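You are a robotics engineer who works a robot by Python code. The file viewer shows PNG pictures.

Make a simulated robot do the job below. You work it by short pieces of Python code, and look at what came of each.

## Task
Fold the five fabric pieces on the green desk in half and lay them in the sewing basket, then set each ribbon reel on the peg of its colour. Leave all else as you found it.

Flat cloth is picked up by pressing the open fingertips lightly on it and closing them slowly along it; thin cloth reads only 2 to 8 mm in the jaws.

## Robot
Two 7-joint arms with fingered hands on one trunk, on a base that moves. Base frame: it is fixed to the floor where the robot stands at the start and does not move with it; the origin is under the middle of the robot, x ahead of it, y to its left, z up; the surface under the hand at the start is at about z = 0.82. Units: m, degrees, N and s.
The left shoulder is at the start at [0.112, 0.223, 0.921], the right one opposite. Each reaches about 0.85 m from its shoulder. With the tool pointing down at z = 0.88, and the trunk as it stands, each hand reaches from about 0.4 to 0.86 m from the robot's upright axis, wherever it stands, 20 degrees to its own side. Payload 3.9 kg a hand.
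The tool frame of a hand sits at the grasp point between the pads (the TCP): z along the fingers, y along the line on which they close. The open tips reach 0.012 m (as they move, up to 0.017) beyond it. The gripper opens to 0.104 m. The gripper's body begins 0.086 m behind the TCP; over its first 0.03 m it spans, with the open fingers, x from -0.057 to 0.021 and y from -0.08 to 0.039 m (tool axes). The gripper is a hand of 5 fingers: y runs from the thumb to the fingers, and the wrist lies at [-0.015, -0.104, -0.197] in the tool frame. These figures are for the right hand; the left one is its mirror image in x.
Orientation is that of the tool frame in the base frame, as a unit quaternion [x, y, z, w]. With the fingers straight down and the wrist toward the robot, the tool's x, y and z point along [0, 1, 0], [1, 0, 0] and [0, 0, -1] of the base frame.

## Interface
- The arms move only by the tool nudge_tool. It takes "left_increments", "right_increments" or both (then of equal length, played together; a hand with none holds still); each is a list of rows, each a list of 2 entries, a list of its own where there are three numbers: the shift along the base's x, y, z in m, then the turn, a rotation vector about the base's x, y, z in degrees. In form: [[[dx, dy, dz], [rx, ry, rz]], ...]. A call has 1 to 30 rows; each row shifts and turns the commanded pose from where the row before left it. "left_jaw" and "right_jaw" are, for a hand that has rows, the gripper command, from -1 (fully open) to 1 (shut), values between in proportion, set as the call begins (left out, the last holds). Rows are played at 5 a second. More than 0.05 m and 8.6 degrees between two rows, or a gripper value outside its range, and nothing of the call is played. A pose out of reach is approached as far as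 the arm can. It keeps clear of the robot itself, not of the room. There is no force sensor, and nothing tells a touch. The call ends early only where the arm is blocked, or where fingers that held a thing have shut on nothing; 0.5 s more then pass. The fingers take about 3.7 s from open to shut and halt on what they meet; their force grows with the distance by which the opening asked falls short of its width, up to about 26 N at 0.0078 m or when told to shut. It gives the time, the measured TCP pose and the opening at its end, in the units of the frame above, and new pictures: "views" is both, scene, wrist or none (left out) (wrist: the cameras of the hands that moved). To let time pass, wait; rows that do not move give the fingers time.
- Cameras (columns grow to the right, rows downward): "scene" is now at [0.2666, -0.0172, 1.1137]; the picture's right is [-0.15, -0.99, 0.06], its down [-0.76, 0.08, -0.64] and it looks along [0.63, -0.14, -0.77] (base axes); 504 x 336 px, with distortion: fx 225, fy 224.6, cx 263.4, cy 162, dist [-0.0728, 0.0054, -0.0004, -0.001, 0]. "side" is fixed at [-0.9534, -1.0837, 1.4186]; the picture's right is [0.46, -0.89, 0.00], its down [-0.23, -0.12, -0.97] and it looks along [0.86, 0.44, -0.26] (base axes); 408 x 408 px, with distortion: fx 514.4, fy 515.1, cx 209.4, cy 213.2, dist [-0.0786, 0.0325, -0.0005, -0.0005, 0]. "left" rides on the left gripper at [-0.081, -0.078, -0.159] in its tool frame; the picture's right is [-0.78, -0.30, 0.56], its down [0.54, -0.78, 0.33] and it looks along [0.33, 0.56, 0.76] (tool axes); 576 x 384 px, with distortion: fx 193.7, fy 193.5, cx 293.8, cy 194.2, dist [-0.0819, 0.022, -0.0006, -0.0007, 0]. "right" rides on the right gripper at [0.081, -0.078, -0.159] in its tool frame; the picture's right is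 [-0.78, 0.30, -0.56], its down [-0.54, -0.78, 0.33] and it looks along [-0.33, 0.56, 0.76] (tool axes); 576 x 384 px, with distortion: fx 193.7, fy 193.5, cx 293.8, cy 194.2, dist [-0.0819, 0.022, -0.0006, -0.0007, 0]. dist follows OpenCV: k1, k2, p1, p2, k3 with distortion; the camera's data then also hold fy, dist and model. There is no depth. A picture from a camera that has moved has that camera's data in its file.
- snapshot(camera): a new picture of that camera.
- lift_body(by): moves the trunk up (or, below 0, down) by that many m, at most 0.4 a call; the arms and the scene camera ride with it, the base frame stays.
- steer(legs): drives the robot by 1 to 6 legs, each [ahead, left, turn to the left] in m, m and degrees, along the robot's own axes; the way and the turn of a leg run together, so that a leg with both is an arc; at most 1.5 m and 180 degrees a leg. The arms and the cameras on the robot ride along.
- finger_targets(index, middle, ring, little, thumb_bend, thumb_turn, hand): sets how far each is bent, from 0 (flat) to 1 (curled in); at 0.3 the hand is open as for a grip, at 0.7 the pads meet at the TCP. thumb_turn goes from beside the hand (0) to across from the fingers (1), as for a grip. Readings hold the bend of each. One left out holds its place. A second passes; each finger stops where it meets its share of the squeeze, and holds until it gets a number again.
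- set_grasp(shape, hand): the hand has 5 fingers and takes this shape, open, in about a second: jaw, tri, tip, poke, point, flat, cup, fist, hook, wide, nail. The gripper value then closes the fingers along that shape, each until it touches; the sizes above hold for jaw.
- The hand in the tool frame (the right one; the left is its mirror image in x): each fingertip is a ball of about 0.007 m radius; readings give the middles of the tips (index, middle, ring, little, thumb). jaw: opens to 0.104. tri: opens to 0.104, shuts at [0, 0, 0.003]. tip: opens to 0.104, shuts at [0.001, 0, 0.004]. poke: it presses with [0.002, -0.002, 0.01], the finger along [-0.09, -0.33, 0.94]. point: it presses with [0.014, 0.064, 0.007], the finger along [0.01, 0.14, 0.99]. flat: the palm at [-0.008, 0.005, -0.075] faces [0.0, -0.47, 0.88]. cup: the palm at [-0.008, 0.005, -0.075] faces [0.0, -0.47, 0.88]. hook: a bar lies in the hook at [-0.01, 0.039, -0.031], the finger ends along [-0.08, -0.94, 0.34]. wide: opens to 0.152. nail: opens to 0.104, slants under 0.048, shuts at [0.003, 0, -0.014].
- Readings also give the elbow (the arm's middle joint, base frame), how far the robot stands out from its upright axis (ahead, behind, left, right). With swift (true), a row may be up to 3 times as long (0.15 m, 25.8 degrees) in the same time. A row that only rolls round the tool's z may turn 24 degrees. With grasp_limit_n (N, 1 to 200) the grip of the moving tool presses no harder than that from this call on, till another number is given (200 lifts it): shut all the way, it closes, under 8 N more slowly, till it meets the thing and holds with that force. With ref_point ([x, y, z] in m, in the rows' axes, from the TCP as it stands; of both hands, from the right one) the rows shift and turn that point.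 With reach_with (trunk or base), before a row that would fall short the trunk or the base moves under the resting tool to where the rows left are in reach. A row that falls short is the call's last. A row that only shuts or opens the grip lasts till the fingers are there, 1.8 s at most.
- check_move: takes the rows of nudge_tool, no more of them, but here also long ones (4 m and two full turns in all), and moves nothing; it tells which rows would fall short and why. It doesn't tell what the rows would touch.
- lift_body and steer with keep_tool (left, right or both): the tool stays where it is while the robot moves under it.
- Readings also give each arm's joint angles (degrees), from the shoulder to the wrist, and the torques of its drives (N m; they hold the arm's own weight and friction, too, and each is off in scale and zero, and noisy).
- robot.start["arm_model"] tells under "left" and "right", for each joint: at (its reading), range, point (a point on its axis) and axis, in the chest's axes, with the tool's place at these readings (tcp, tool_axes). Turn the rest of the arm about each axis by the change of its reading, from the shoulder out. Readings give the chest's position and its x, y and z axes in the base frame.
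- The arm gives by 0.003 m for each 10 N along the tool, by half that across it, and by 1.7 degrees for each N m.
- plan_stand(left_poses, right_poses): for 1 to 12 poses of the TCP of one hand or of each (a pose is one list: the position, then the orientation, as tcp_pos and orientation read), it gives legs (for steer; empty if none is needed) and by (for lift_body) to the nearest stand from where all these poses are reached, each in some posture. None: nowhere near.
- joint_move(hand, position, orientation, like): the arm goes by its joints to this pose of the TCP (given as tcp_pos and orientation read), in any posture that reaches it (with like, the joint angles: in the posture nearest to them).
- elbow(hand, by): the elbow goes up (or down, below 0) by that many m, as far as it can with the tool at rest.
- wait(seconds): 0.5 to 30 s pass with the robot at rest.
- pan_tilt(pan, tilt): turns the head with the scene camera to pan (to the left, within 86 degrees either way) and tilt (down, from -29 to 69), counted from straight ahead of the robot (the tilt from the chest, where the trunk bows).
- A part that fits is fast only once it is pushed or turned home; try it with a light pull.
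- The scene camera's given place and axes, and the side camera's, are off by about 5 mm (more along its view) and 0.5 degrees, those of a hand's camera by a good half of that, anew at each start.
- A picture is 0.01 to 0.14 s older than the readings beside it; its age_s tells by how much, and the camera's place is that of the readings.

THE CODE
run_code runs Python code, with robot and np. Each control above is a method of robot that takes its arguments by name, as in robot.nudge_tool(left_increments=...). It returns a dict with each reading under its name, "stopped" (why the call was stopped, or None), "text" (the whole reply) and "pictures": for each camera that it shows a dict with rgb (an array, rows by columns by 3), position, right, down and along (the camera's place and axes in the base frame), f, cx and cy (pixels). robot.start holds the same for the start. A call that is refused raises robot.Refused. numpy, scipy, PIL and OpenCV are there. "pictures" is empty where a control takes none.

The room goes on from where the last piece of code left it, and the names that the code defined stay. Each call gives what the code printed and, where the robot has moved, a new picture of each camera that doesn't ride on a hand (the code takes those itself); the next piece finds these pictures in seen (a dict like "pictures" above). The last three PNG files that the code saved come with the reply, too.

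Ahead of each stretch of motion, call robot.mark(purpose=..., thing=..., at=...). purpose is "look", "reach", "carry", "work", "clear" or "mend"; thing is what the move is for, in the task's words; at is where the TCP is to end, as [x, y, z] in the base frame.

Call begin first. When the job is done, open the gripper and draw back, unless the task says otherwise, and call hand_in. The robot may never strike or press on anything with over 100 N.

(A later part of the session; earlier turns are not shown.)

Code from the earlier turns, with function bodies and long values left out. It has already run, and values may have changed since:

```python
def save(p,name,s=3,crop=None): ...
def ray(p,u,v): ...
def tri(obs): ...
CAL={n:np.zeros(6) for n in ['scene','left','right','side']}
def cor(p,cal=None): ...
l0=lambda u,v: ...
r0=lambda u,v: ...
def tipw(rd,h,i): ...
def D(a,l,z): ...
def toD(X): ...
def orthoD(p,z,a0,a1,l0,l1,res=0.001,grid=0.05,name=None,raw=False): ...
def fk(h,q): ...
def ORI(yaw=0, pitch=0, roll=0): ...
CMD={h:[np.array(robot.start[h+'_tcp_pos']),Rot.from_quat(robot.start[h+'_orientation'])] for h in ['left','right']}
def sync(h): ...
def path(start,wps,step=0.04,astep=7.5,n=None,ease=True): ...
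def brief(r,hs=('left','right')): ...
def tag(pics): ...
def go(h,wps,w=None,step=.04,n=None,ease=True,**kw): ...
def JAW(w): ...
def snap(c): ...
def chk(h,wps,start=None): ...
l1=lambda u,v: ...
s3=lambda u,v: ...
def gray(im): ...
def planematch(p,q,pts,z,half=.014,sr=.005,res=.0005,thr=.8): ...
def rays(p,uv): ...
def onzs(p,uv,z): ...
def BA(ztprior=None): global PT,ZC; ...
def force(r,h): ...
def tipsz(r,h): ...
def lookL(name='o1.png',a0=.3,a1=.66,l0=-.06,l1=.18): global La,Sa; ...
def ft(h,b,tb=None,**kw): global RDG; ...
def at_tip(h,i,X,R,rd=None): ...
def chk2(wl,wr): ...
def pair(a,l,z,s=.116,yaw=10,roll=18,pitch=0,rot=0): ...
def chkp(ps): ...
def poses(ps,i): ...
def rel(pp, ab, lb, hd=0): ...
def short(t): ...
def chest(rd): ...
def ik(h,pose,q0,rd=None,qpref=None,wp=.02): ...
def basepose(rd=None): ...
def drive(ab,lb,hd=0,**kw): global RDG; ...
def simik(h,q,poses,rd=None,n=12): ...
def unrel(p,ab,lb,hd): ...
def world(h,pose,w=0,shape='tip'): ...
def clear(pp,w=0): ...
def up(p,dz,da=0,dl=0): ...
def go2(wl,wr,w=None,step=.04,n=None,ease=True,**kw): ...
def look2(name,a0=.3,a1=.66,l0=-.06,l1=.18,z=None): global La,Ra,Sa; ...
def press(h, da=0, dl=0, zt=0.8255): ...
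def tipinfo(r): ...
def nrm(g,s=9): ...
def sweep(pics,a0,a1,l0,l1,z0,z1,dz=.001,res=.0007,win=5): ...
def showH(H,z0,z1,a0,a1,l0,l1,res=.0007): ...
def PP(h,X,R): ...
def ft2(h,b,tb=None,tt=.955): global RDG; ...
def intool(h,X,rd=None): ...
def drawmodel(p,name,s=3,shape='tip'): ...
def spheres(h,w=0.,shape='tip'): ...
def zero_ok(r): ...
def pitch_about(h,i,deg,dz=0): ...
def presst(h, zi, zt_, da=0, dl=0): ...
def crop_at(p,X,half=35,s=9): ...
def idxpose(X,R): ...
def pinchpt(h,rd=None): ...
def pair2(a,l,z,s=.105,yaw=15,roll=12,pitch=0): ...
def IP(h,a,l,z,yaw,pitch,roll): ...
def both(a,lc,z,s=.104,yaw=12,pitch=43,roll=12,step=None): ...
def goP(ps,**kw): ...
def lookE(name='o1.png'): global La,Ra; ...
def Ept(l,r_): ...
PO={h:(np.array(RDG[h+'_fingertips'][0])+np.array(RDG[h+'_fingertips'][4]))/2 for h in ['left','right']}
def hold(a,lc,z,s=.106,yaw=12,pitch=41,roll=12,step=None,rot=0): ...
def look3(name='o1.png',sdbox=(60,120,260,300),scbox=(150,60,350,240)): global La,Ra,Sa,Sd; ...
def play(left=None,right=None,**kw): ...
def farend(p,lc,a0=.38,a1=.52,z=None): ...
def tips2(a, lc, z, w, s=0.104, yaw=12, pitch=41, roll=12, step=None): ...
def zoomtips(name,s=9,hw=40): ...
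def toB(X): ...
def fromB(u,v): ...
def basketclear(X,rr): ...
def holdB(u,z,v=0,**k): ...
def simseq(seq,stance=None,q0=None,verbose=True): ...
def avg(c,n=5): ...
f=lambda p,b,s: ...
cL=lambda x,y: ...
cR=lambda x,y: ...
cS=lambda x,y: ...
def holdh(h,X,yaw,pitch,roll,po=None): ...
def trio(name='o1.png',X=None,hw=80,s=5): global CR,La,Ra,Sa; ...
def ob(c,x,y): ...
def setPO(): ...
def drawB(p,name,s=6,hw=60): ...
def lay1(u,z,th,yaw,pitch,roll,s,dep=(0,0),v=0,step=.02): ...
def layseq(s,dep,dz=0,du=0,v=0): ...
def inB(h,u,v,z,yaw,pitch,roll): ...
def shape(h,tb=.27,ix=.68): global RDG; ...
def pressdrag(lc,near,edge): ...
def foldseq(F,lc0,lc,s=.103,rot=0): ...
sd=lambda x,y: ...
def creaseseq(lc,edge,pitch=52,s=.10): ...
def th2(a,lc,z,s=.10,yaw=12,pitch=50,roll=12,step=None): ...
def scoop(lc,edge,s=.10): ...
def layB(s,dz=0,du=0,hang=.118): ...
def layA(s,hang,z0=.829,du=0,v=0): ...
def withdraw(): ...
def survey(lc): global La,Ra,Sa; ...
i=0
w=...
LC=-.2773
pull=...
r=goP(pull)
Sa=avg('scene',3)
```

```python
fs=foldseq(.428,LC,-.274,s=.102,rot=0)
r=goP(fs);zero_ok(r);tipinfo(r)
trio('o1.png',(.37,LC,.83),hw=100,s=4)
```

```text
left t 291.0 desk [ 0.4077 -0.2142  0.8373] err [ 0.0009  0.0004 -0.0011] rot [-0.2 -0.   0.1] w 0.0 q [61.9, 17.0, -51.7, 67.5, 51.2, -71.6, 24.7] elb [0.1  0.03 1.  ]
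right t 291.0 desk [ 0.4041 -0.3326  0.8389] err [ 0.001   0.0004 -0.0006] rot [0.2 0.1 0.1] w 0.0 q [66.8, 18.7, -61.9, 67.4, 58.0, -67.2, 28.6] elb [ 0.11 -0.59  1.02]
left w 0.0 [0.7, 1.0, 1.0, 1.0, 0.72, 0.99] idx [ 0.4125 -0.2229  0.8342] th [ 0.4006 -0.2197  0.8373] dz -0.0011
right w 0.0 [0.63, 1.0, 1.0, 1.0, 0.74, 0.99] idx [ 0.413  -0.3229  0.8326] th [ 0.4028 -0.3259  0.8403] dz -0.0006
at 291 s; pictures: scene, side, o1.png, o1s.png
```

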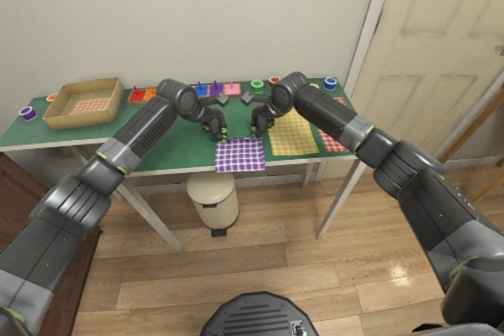

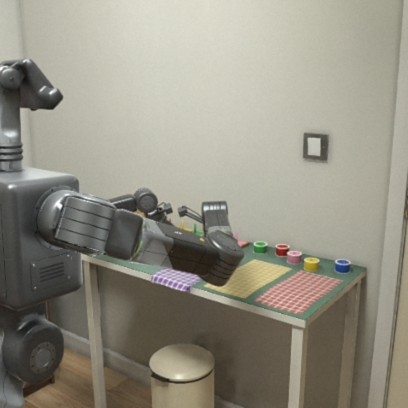

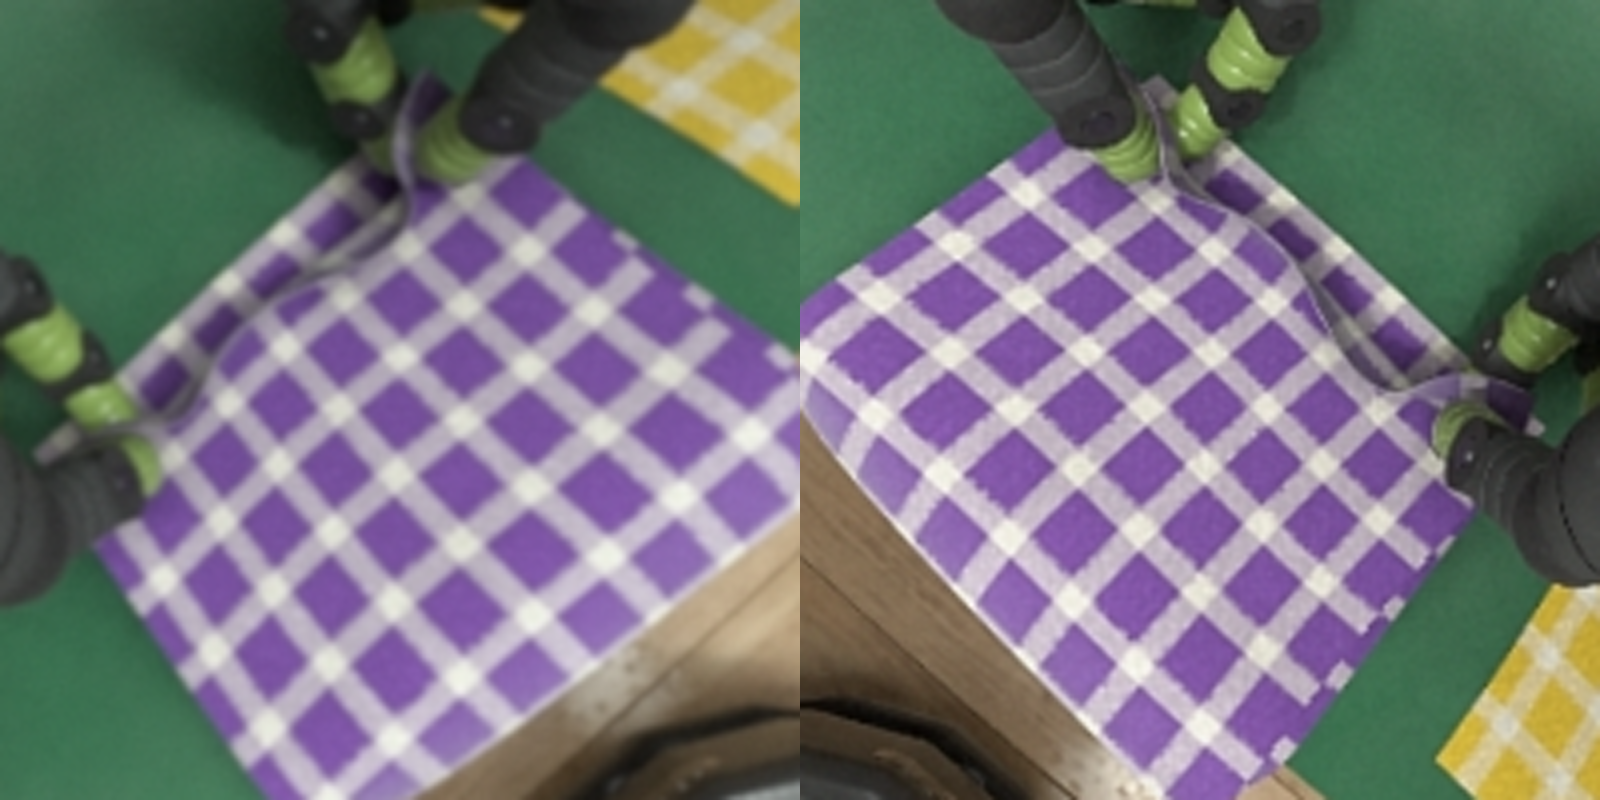

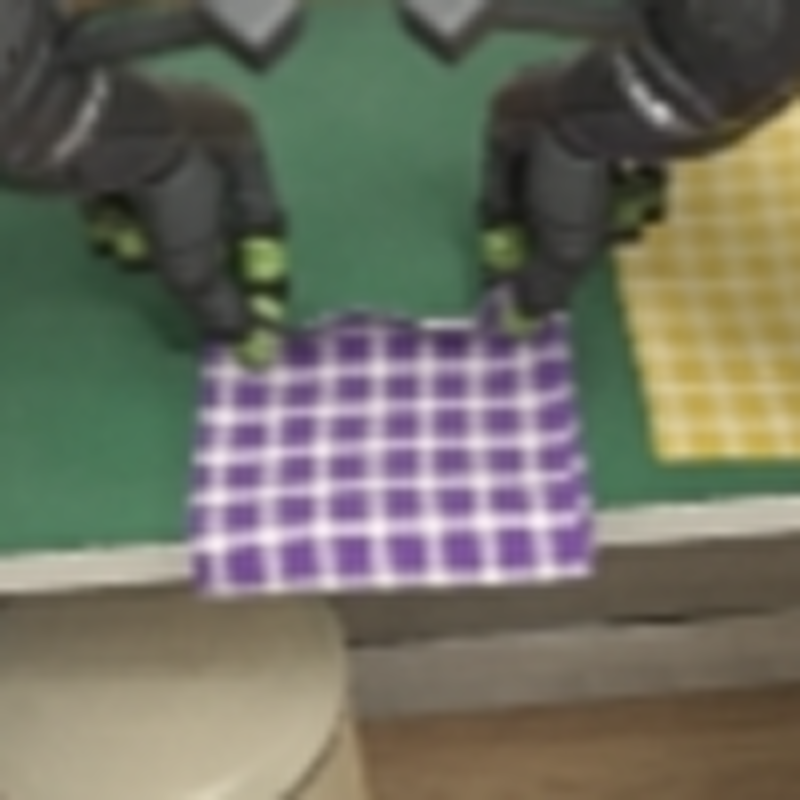

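```python
robot.mark(purpose='clear',thing='purple fabric piece',at=list(map(float,up(CMD['right'],.03,.01)[0])))
r=goP([hold(.407,-.274,.8385,s=.102,pitch=-4,yaw=16.5)],n=1,ease=False,quiet=True)
ft2('left',.34,.72);r=ft2('right',.34,.72);tipinfo(r)
trio('o1.png',(.37,LC,.83),hw=100,s=4)
```

```text
left w 0.0432 [0.34, 1.0, 1.0, 1.0, 0.74, 0.99] idx [ 0.4561 -0.2352  0.8327] th [ 0.4008 -0.2184  0.8389] dz -0.0009
right w 0.0439 [0.33, 1.0, 1.0, 1.0, 0.73, 0.99] idx [ 0.453  -0.311   0.8334] th [ 0.3966 -0.328   0.8398] dz -0.0001
at 295 s; pictures: scene, side, o1.png, o1s.png
```

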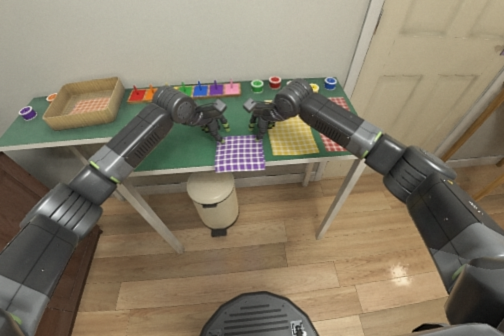

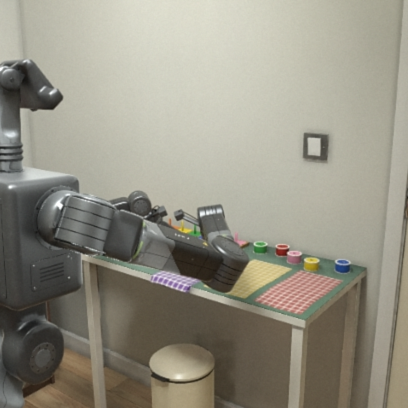

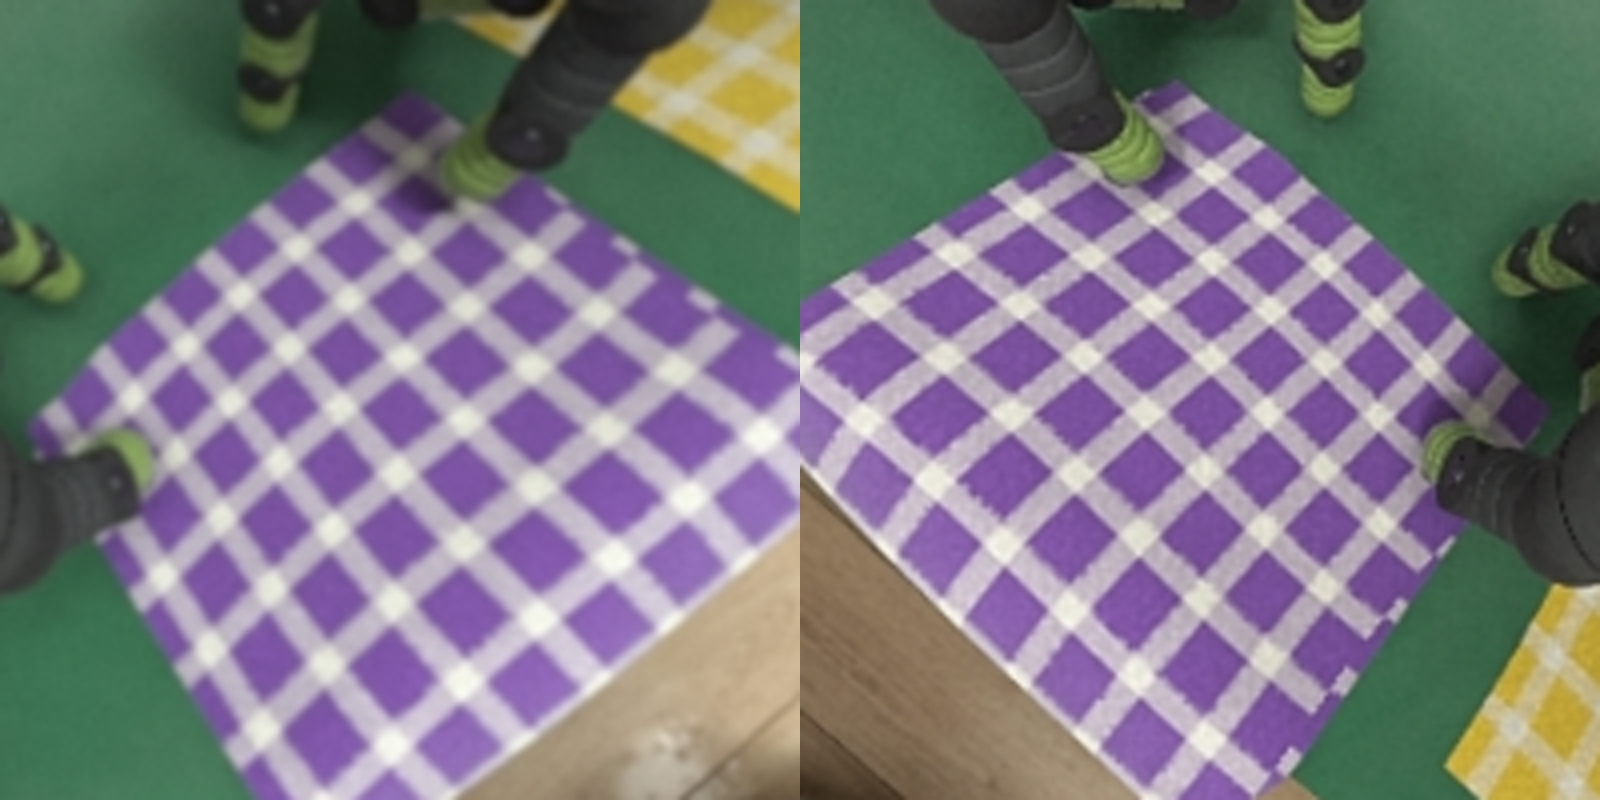

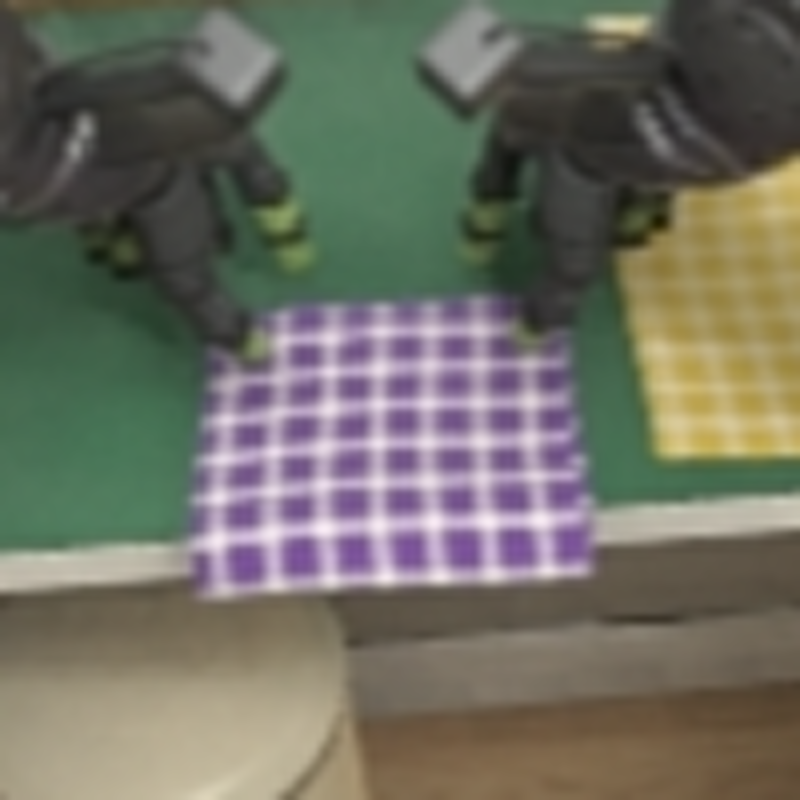

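```python
Sd=avg('side',3);save(Sd,'o2.png',12,(135,255,225,300))
def creaseZ(xl,yl,xr,yr):
    for x,y,l in [(xl,yl,LC+.0725),(xr,yr,LC-.0725)]:
        o,d=ray(cor(Sd) if 'side' in CAL else Sd,x,y);o=toD(o);d=toD(d);print((o+d*(l-o[1])/d[1]).round(4))
for x,y in [(197,598),(593,575)]:
    o,d=ray(*ob('scene',x,y));o=toD(o);d=toD(d);print([(o+d*(z-o[2])/d[2]).round(4) for z in (.81,.80)])
```

```text
[array([ 0.3019, -0.1963,  0.81  ]), array([ 0.3094, -0.1945,  0.8   ])]
[array([ 0.2986, -0.3432,  0.81  ]), array([ 0.306 , -0.3441,  0.8   ])]
at 295 s; pictures: o2.png
```

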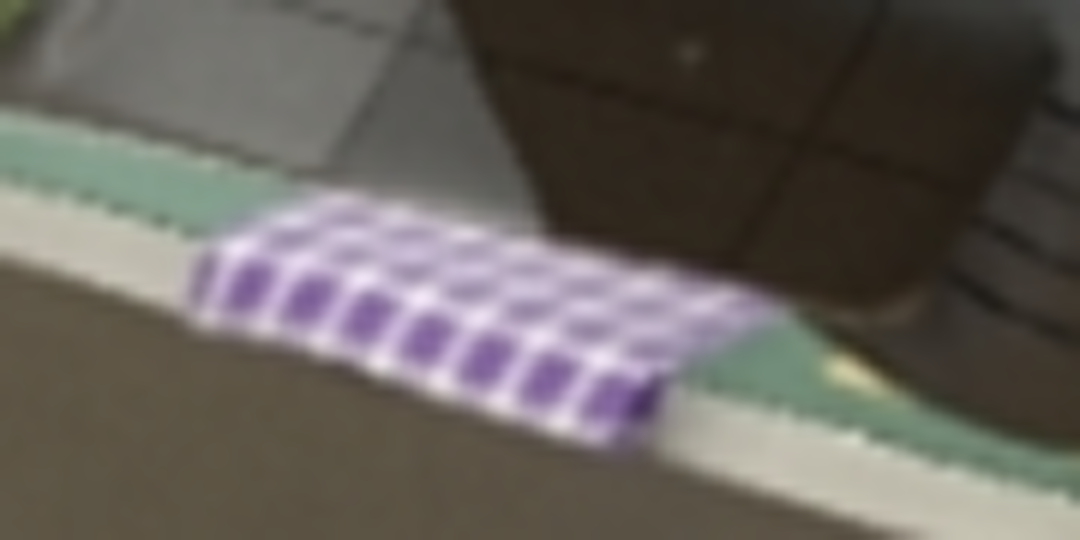

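```python
LC=-.272
def swing(lc,edge):
    return [th2(.392,lc,.864,.104,yaw=15,pitch=4,step=.025),th2(.33,lc,.866,.102,yaw=13,pitch=26,step=.035),th2(.278,lc,.832,pitch=47,step=.03)]+scoop(lc,edge)
sc=swing(LC,.321);simseq(sc)
robot.mark(purpose='reach',thing='folded purple fabric piece',at=list(map(float,sc[-1][1][0])))
r=goP(sc);zero_ok(r);tipinfo(r)
trio('o1.png',(.31,LC,.82),hw=100,s=4)
```

```text
l q[57, 24, -52, 85, 42, -64, 35] e0.000 el[0.08, 0.07, 0.98] lamp0.70 r q[63, 26, -63, 84, 46, -59, 41] e0.000 el[0.09, -0.63, 1.01] | hands 0.037 (23, 23) basket L 0.349(15) R 0.501(7) low 0.868 wall 0.319
 l q[37, 33, -49, 111, 11, -52, 51] e0.000 el[-0.0, 0.11, 0.92] lamp0.69 r q[44, 35, -59, 110, 10, -51, 61] e0.000 el[0.01, -0.68, 0.95] | hands 0.055 (23, 23) basket L 0.383(15) R 0.531(7) low 0.864 wall 0.400
 l q[7, 27, -37, 114, -33, -27, 64] e0.000 el[-0.13, 0.09, 0.86] lamp0.78 r q[15, 32, -48, 113, -41, -33, 79] e0.000 el[-0.1, -0.66, 0.88] | hands 0.062 (23, 23) basket L 0.422(13) R 0.559(5) low 0.824 wall 0.466
 l q[-2, 14, -25, 105, -50, -7, 67] e0.000 el[-0.18, 0.02, 0.83] lamp0.86 r q[5, 22, -37, 104, -69, -17, 95] e0.000 el[-0.15, -0.61, 0.85] | hands 0.065 (23, 23) basket L 0.422(13) R 0.558(5) low 0.779 wall 0.466
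 l q[-1, 10, -21, 100, -52, -1, 67] e0.000 el[-0.18, -0.0, 0.83] lamp0.88 r q[4, 18, -33, 99, -82, -12, 105] e0.000 el[-0.15, -0.59, 0.84] | hands 0.065 (23, 23) basket L 0.413(13) R 0.551(5) low 0.764 wall 0.452
 l q[1, 11, -22, 99, -51, -2, 67] e0.000 el[-0.17, 0.0, 0.83] lamp0.87 r q[6, 18, -33, 98, -79, -12, 103] e0.000 el[-0.14, -0.59, 0.84] | hands 0.065 (23, 23) basket L 0.406(13) R 0.545(5) low 0.768 wall 0.440
 l q[5, 17, -29, 102, -46, -11, 69] e0.000 el[-0.14, 0.04, 0.84] lamp0.83 r q[11, 24, -40, 101, -60, -19, 91] e0.000 el[-0.12, -0.62, 0.85] | hands 0.064 (23, 23) basket L 0.404(15) R 0.545(5) low 0.789 wall 0.437
 l q[11, 25, -37, 106, -35, -22, 67] e0.000 el[-0.11, 0.07, 0.85] lamp0.78 r q[18, 30, -48, 106, -44, -28, 83] e0.000 el[-0.09, -0.65, 0.87] | hands 0.063 (23, 23) basket L 0.402(15) R 0.544(5) low 0.811 wall 0.434
left t 299.0 desk [ 0.3147 -0.2148  0.8243] err [0.0004 0.0009 0.0004] rot [-0.1  0.   0.2] w 0.0432 q [12.1, 25.9, -38.5, 106.4, -37.3, -23.2, 70.9] elb [-0.11  0.08  0.86]
right t 299.0 desk [ 0.3138 -0.3282  0.8242] err [-0.0006  0.      0.0003] rot [-0.1 -0.2  0.2] w 0.0456 q [18.4, 29.7, -48.2, 105.6, -44.7, -28.2, 83.9] elb [-0.09 -0.65  0.87]
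left w 0.0432 [0.34, 1.0, 1.0, 1.0, 0.75, 0.99] idx [ 0.3505 -0.2296  0.8631] th [ 0.3105 -0.2202  0.8207] dz 0.0004
right w 0.0456 [0.32, 1.0, 1.0, 1.0, 0.73, 0.99] idx [ 0.3503 -0.3128  0.864 ] th [ 0.3097 -0.3227  0.8199] dz 0.0003
at 299 s; pictures: scene, side, o1.png, o1s.png
```

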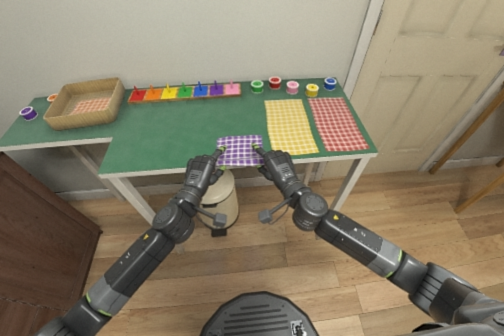

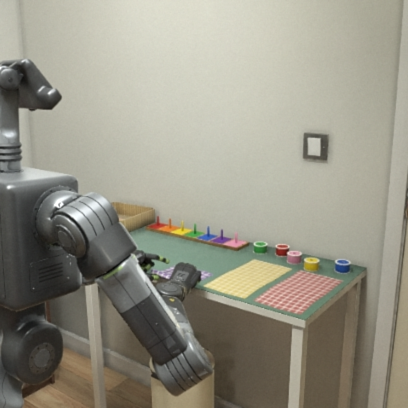

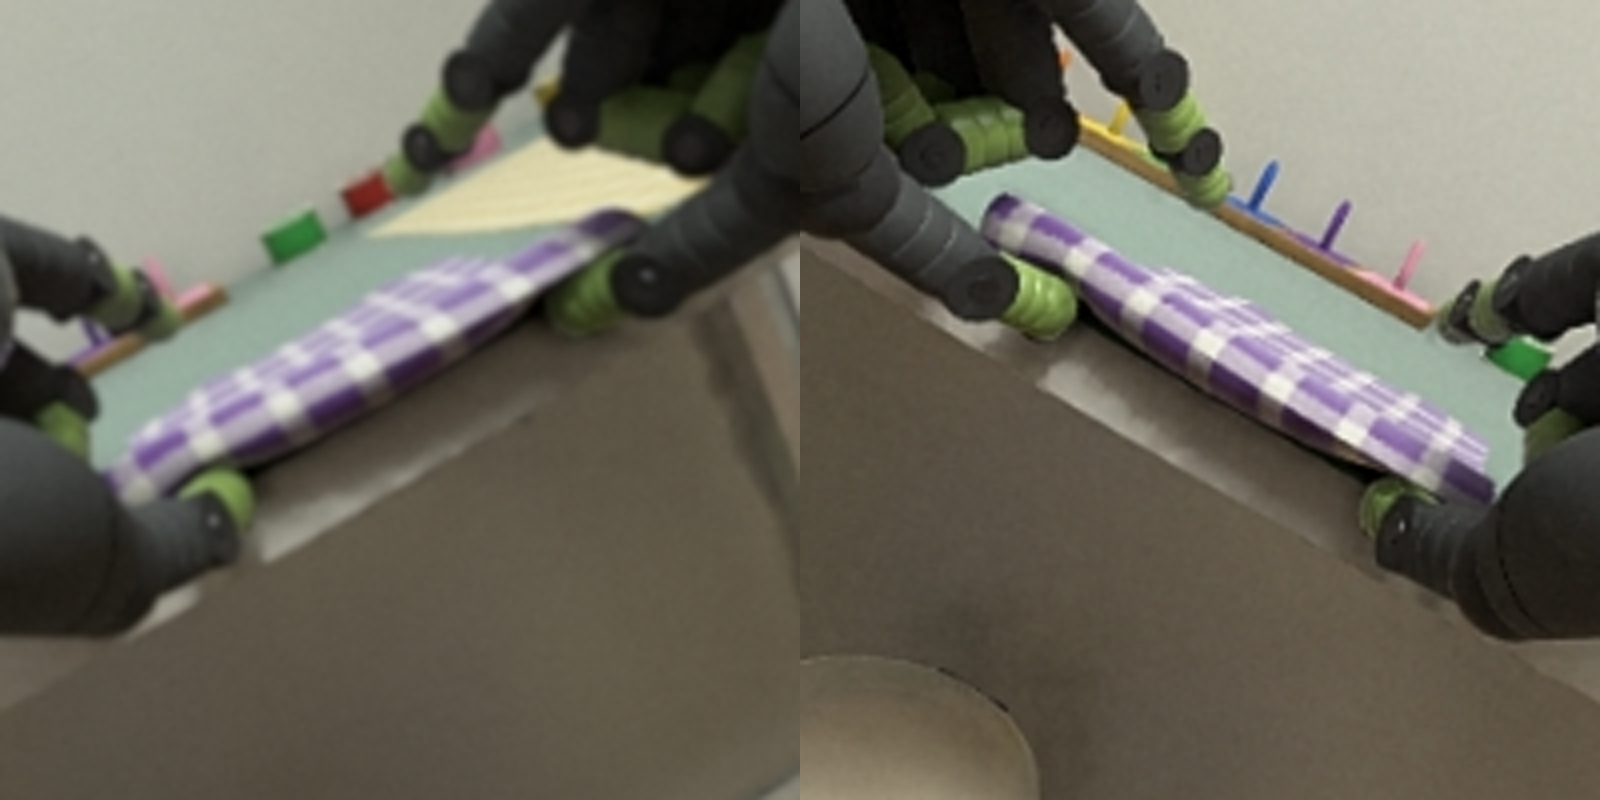

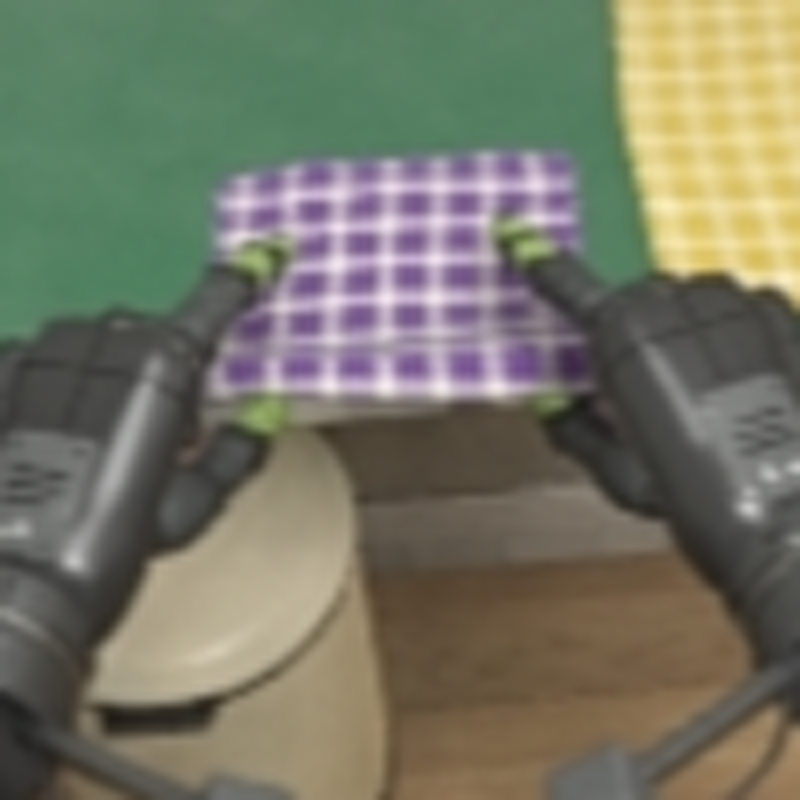

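```python
for nm,o in [('c2',[ob('left',205,445),ob('right',1078,262)]),('c3',[ob('left',287,405),ob('right',1137,303)]),('c4',[ob('left',362,365),ob('right',1208,347)]),('c6',[ob('left',513,285),ob('right',1350,430)]),('c7',[ob('left',580,242),ob('right',1435,465)]),
  ('tL',[ob('left',222,502),ob('right',1045,305)]),('tR',[ob('left',580,302),ob('right',1393,510)])]:
    X,res=tri(o);X=toD(X);print(nm,X.round(4),res)
```

```text
c2 [ 0.3143 -0.2252  0.834 ] [0.0003, 0.0003]
c3 [ 0.308  -0.2464  0.8342] [0.0001, 0.0001]
c4 [ 0.309  -0.2667  0.8333] [0.0001, 0.0001]
c6 [ 0.3052 -0.3067  0.8334] [0.0002, 0.0002]
c7 [ 0.3081 -0.328   0.8344] [0.001, 0.001]
tL [ 0.3139 -0.2221  0.8198] [0.0005, 0.0005]
tR [ 0.3134 -0.3246  0.8187] [0.0003, 0.0003]
at 299 s; pictures: none, as the robot has not moved
```

```python
ft2('left',.75,.73);r=ft2('right',.75,.73);tipinfo(r)
trio('o1.png',(.31,LC,.82),hw=100,s=4)
```

```text
left w 0.0 [0.72, 1.0, 1.0, 1.0, 0.69, 0.99] idx [ 0.316  -0.2218  0.8278] th [ 0.3079 -0.2202  0.8164] dz 0.0004
right w 0.001 [0.64, 1.0, 1.0, 1.0, 0.73, 0.99] idx [ 0.323  -0.3187  0.8292] th [ 0.311  -0.3226  0.8213] dz 0.0004
at 302 s; pictures: scene, side, o1.png, o1s.png
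```

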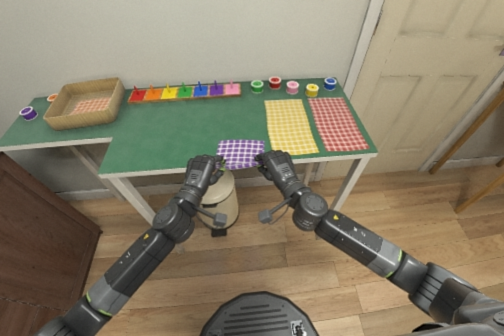

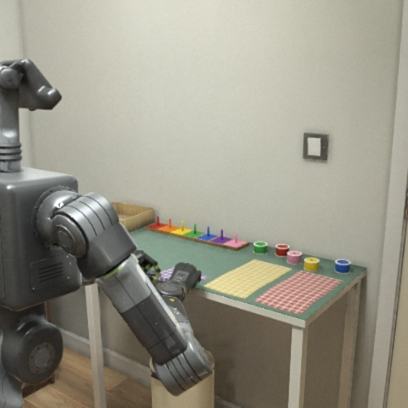

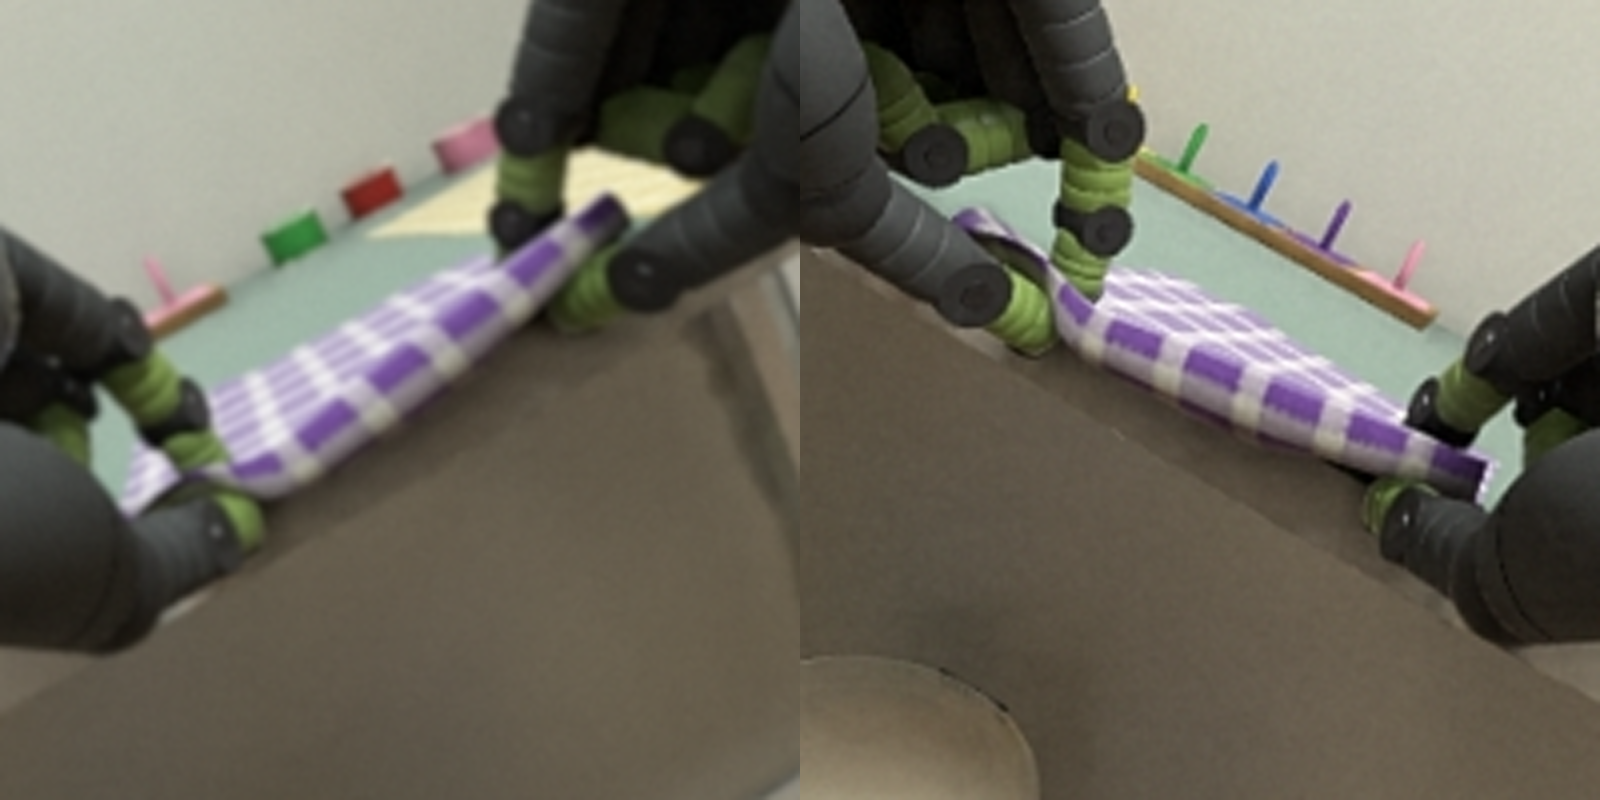

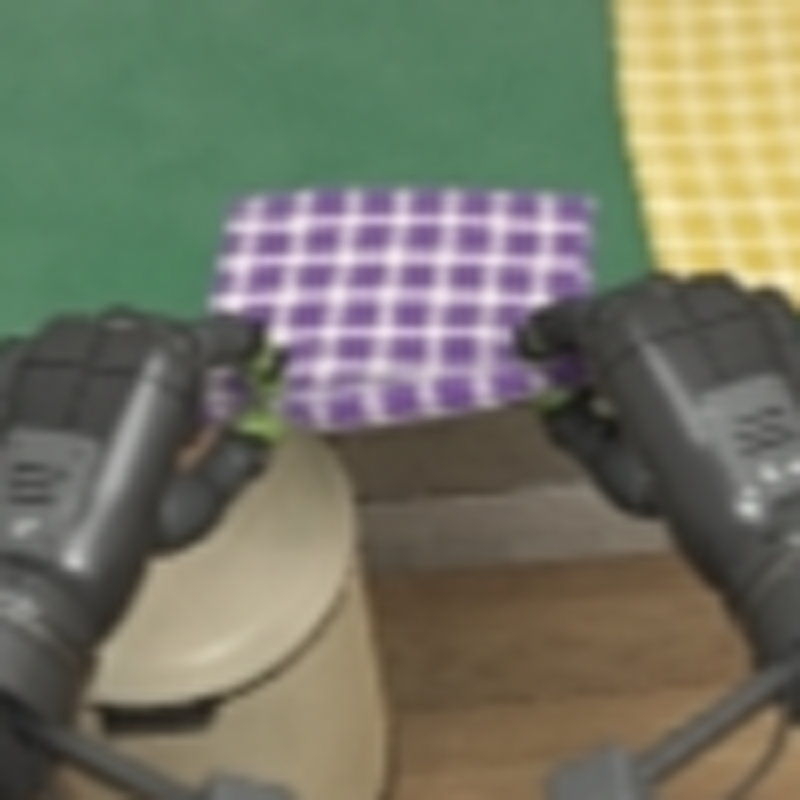

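```python
PO['left']=np.array([-.0057,-.0017,.0017]);PO['right']=np.array([.0063,0,.002])
LC=-.271
def liftseq(lc,s): return [hold(.322,lc,.86,s=s,pitch=44,step=.015),hold(.362,lc,.925,s=s-.002,pitch=36,yaw=14,roll=11,step=.025),hold(.378,lc,1.035,s=s-.003,pitch=26,yaw=16,roll=10,step=.03)]
lift=liftseq(LC,.099)
robot.mark(purpose='carry',thing='folded purple fabric piece',at=list(map(float,lift[-1][1][0])))
r=goP(lift);tipinfo(r)
trio('o1.png',(.38,LC,.97),hw=100,s=4)
```

```text
left t 305.5 desk [ 0.3808 -0.217   1.0362] err [ 0.0001  0.0006 -0.0002] rot [-0.2 -0.2 -0. ] w 0.0 q [65.3, 33.7, -51.6, 108.6, 35.0, -64.4, 47.9] elb [0.08 0.11 1.03]
right t 305.5 desk [ 0.3794 -0.3249  1.0358] err [0.0001 0.0005 0.    ] rot [ 0.  0. -0.] w 0.0 q [70.0, 33.8, -58.2, 107.8, 35.1, -62.7, 52.5] elb [ 0.09 -0.67  1.05]
left w 0.0 [0.72, 1.0, 1.0, 1.0, 0.69, 0.99] idx [ 0.3809 -0.2244  1.0395] th [ 0.3718 -0.2208  1.0295] dz -0.0002
right w 0.0 [0.72, 1.0, 1.0, 1.0, 0.69, 0.99] idx [ 0.3802 -0.3177  1.039 ] th [ 0.37   -0.3211  1.0294] dz 0.0
at 306 s; pictures: scene, side, o1.png, o1s.png
```

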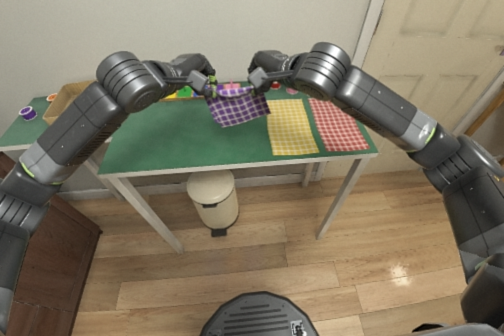

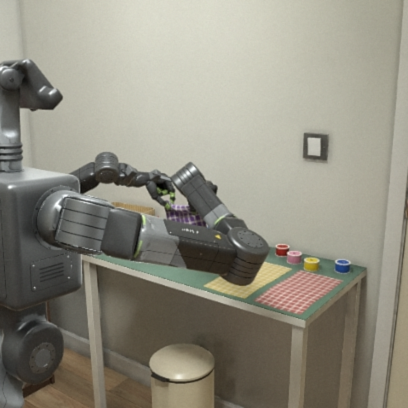

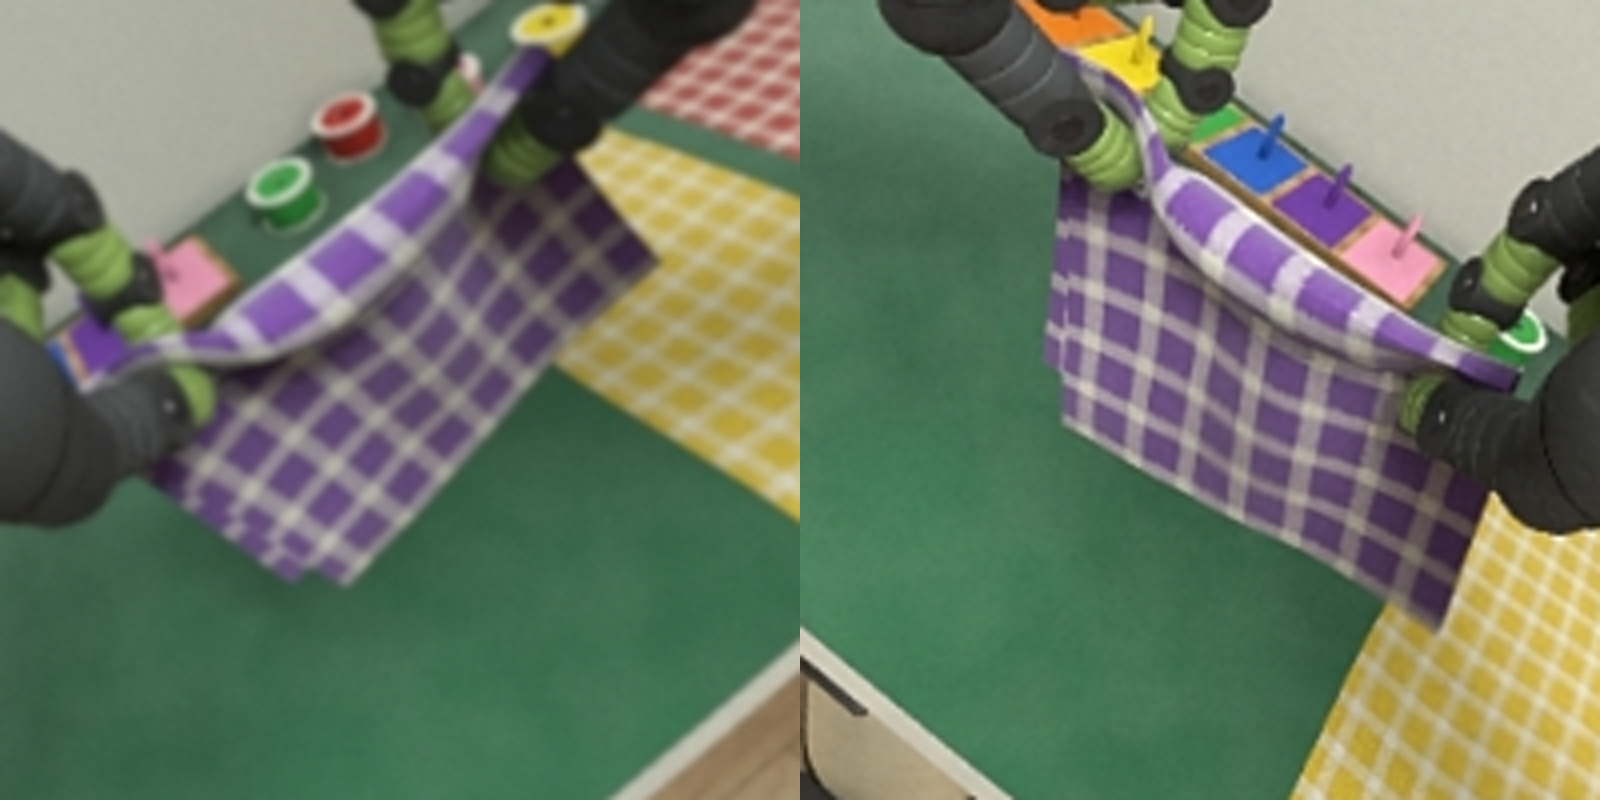

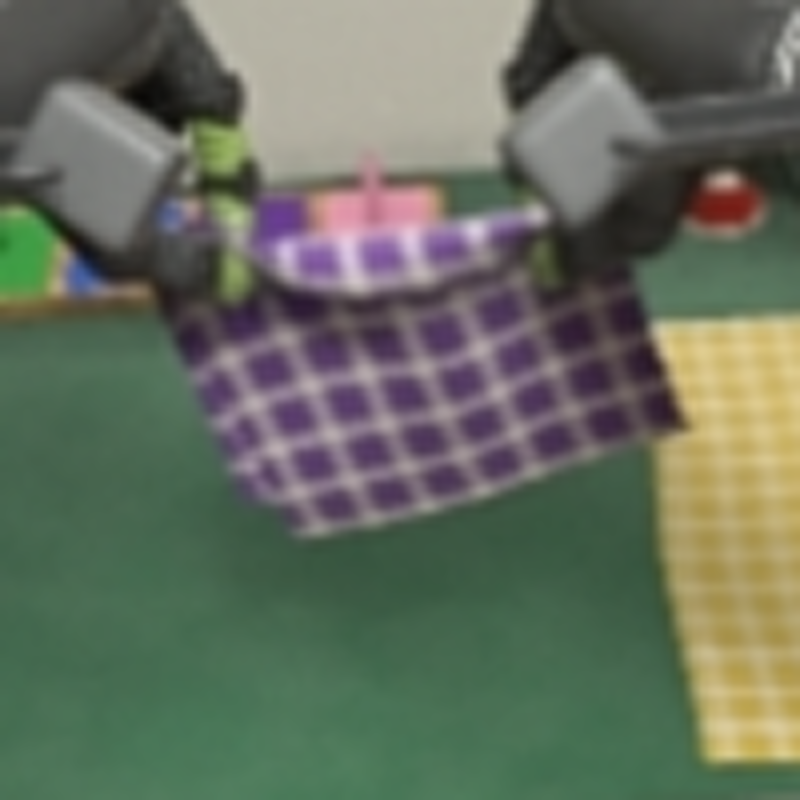

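```python
for nm,o in [('botL',[ob('left',345,587),ob('right',1065,422),ob('scene',302,535)]),('botR',[ob('left',660,265),ob('right',1440,632),ob('scene',690,428)]),('topL',[ob('left',292,583),ob('right',1045,358),ob('scene',250,492)])]:
    X,res=tri(o);print(nm,toD(X).round(4),res)
print(pinchpt('left'),pinchpt('right'))
trio('o1.png',(.38,LC,.97),hw=100,s=4)
```

```text
botL [ 0.3853 -0.2279  0.911 ] [0.0038, 0.0015, 0.0025]
botR [ 0.3797 -0.3663  0.9514] [0.0046, 0.002, 0.0034]
topL [ 0.3826 -0.2146  0.9349] [0.0032, 0.0018, 0.0017]
[ 0.3764 -0.2226  1.0345] [ 0.3751 -0.3194  1.0342]
at 309 s; pictures: o1.png, o1s.png
```

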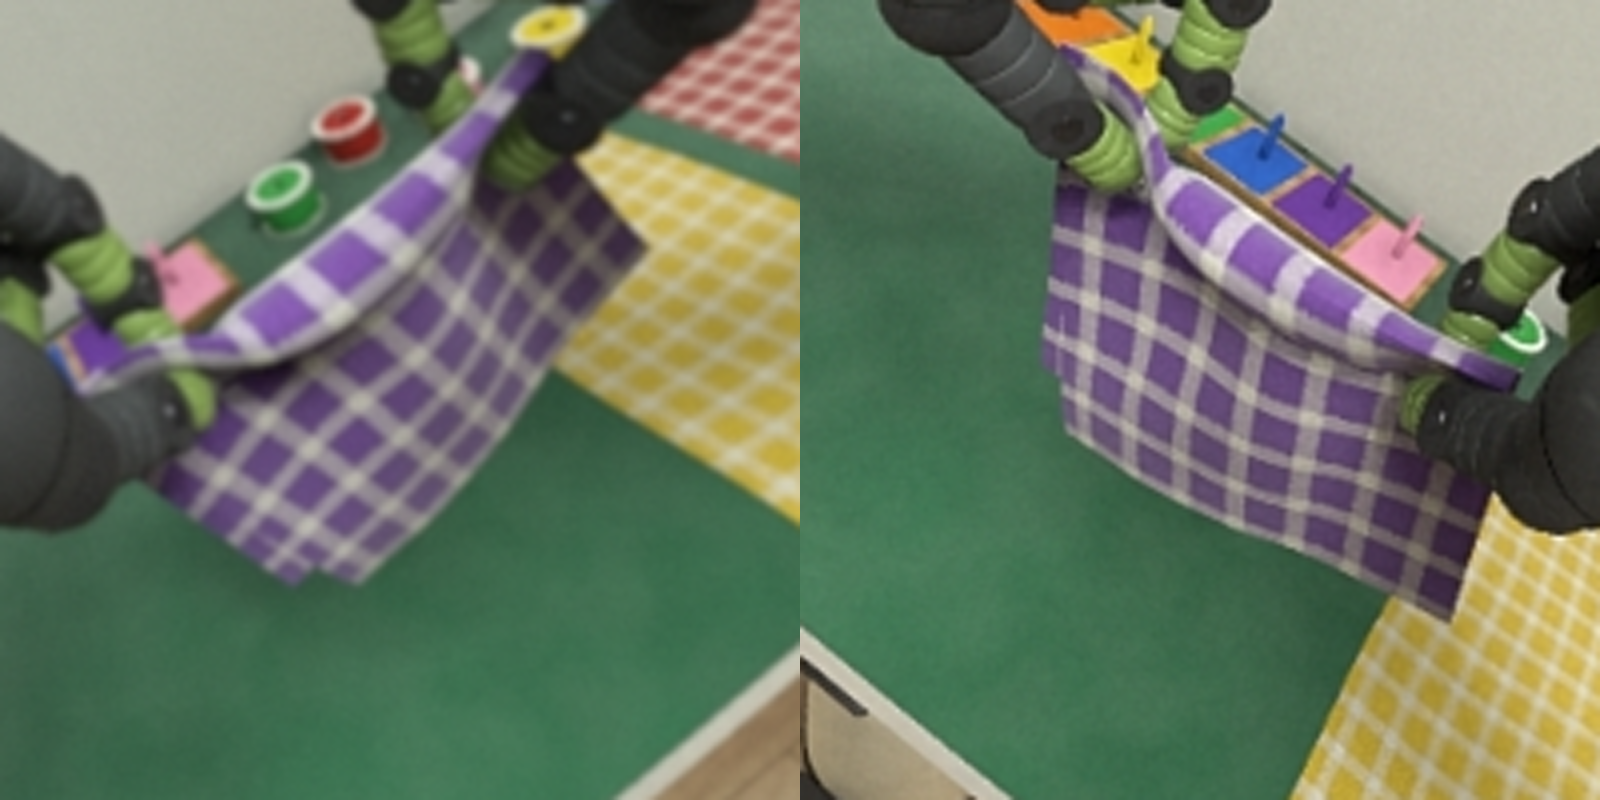

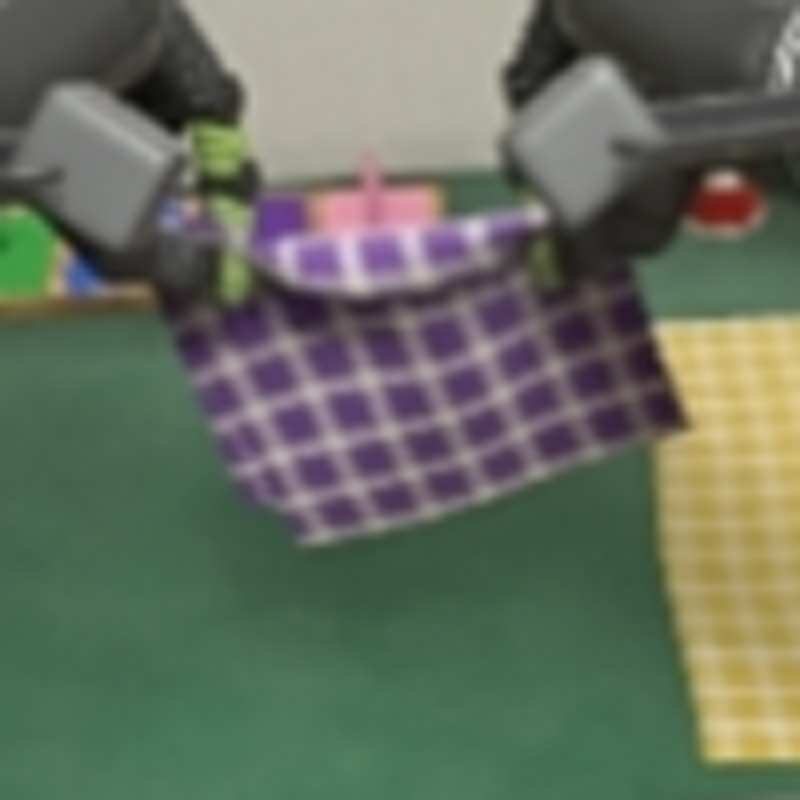

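```python
setPO()
def layP(K,s,v=0):
    o=[]
    for u,z,dl,y,p,r_,st in K:
        o.append((inB('left',u,v+s/2,z+dl,y,p,r_)+(st,),inB('right',u,v-s/2,z,y,p,r_)+(st,)))
    return o
KP=[(.025,1.015,.008,17,26,9,.04),(.047,.965,.013,19,25,8.5,.025),(.047,.945,.013,20,24,8,.012),(.041,.921,.012,21,22,8,.012)]
KP2=[(.02,.897,.007,23,17,7,.014),(-.008,.876,.002,25,10,6,.014),(-.036,.862,0,28,2,5,.012)]
robot.mark(purpose='carry',thing='folded purple fabric piece',at=list(map(float,layP(KP2,.096)[-1][1][0])))
r=drive(.01,.11,11);brief(r)
simseq(layP(KP+KP2,.096,.003))
drawB(avg('scene',3),'o1.png',9,55)
```

```text
base [ 0.0193  0.1072 11.1   ] None t 312.1
left t 312.1 desk [0.5726 0.2806 1.0354] err [0. 0. 0.] rot [0. 0. 0.] w 0.0 q [65.2, 33.7, -51.7, 108.5, 35.0, -64.3, 47.9] elb [0.21 0.54 1.03]
right t 312.1 desk [0.5927 0.1743 1.0355] err [0. 0. 0.] rot [0. 0. 0.] w 0.0 q [70.0, 33.8, -58.2, 107.7, 35.2, -62.6, 52.4] elb [ 0.37 -0.22  1.05]
 l q[72, 30, -53, 75, 59, -46, 15] e0.000 el[0.24, 0.53, 1.06] lamp0.21 r q[75, 16, -62, 78, 29, -55, 50] e0.000 el[0.4, -0.12, 1.06] | hands 0.052 (23, 23) basket L 0.143(0) R 0.138(0) low 1.012 wall 0.046
 l q[71, 26, -54, 66, 65, -41, 4] e0.000 el[0.25, 0.52, 1.05] lamp0.22 r q[72, 14, -63, 69, 30, -46, 46] e0.000 el[0.39, -0.11, 1.05] | hands 0.060 (23, 23) basket L 0.102(0) R 0.093(5) low 0.962 wall 0.022
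 l q[70, 26, -54, 64, 66, -40, 1] e0.000 el[0.25, 0.51, 1.04] lamp0.22 r q[71, 14, -64, 67, 31, -45, 44] e0.000 el[0.39, -0.11, 1.04] | hands 0.060 (23, 23) basket L 0.086(0) R 0.077(5) low 0.943 wall 0.021
 l q[69, 26, -55, 63, 68, -40, -1] e0.000 el[0.25, 0.51, 1.04] lamp0.23 r q[70, 14, -65, 66, 33, -44, 43] e0.000 el[0.39, -0.11, 1.03] | hands 0.062 (23, 23) basket L 0.067(1) R 0.063(1) low 0.919 wall 0.024
 l q[67, 27, -57, 65, 68, -44, -1] e0.000 el[0.24, 0.51, 1.03] lamp0.22 r q[70, 14, -67, 67, 36, -47, 40] e0.000 el[0.39, -0.11, 1.03] | hands 0.057 (23, 23) basket L 0.047(12) R 0.043(14) low 0.897 wall 0.041
 l q[67, 28, -59, 67, 67, -49, 1] e0.000 el[0.24, 0.52, 1.03] lamp0.22 r q[70, 14, -68, 69, 42, -52, 38] e0.000 el[0.39, -0.11, 1.03] | hands 0.045 (23, 23) basket L 0.026(14) R 0.026(14) low 0.878 wall 0.063
 l q[68, 28, -62, 68, 68, -57, 0] e0.000 el[0.24, 0.52, 1.03] lamp0.22 r q[71, 13, -69, 68, 48, -59, 33] e0.000 el[0.39, -0.1, 1.04] | hands 0.031 (23, 23) basket L 0.014(14) R 0.018(14) low 0.866 wall 0.081
at 312 s; pictures: scene, side, o1.png
```

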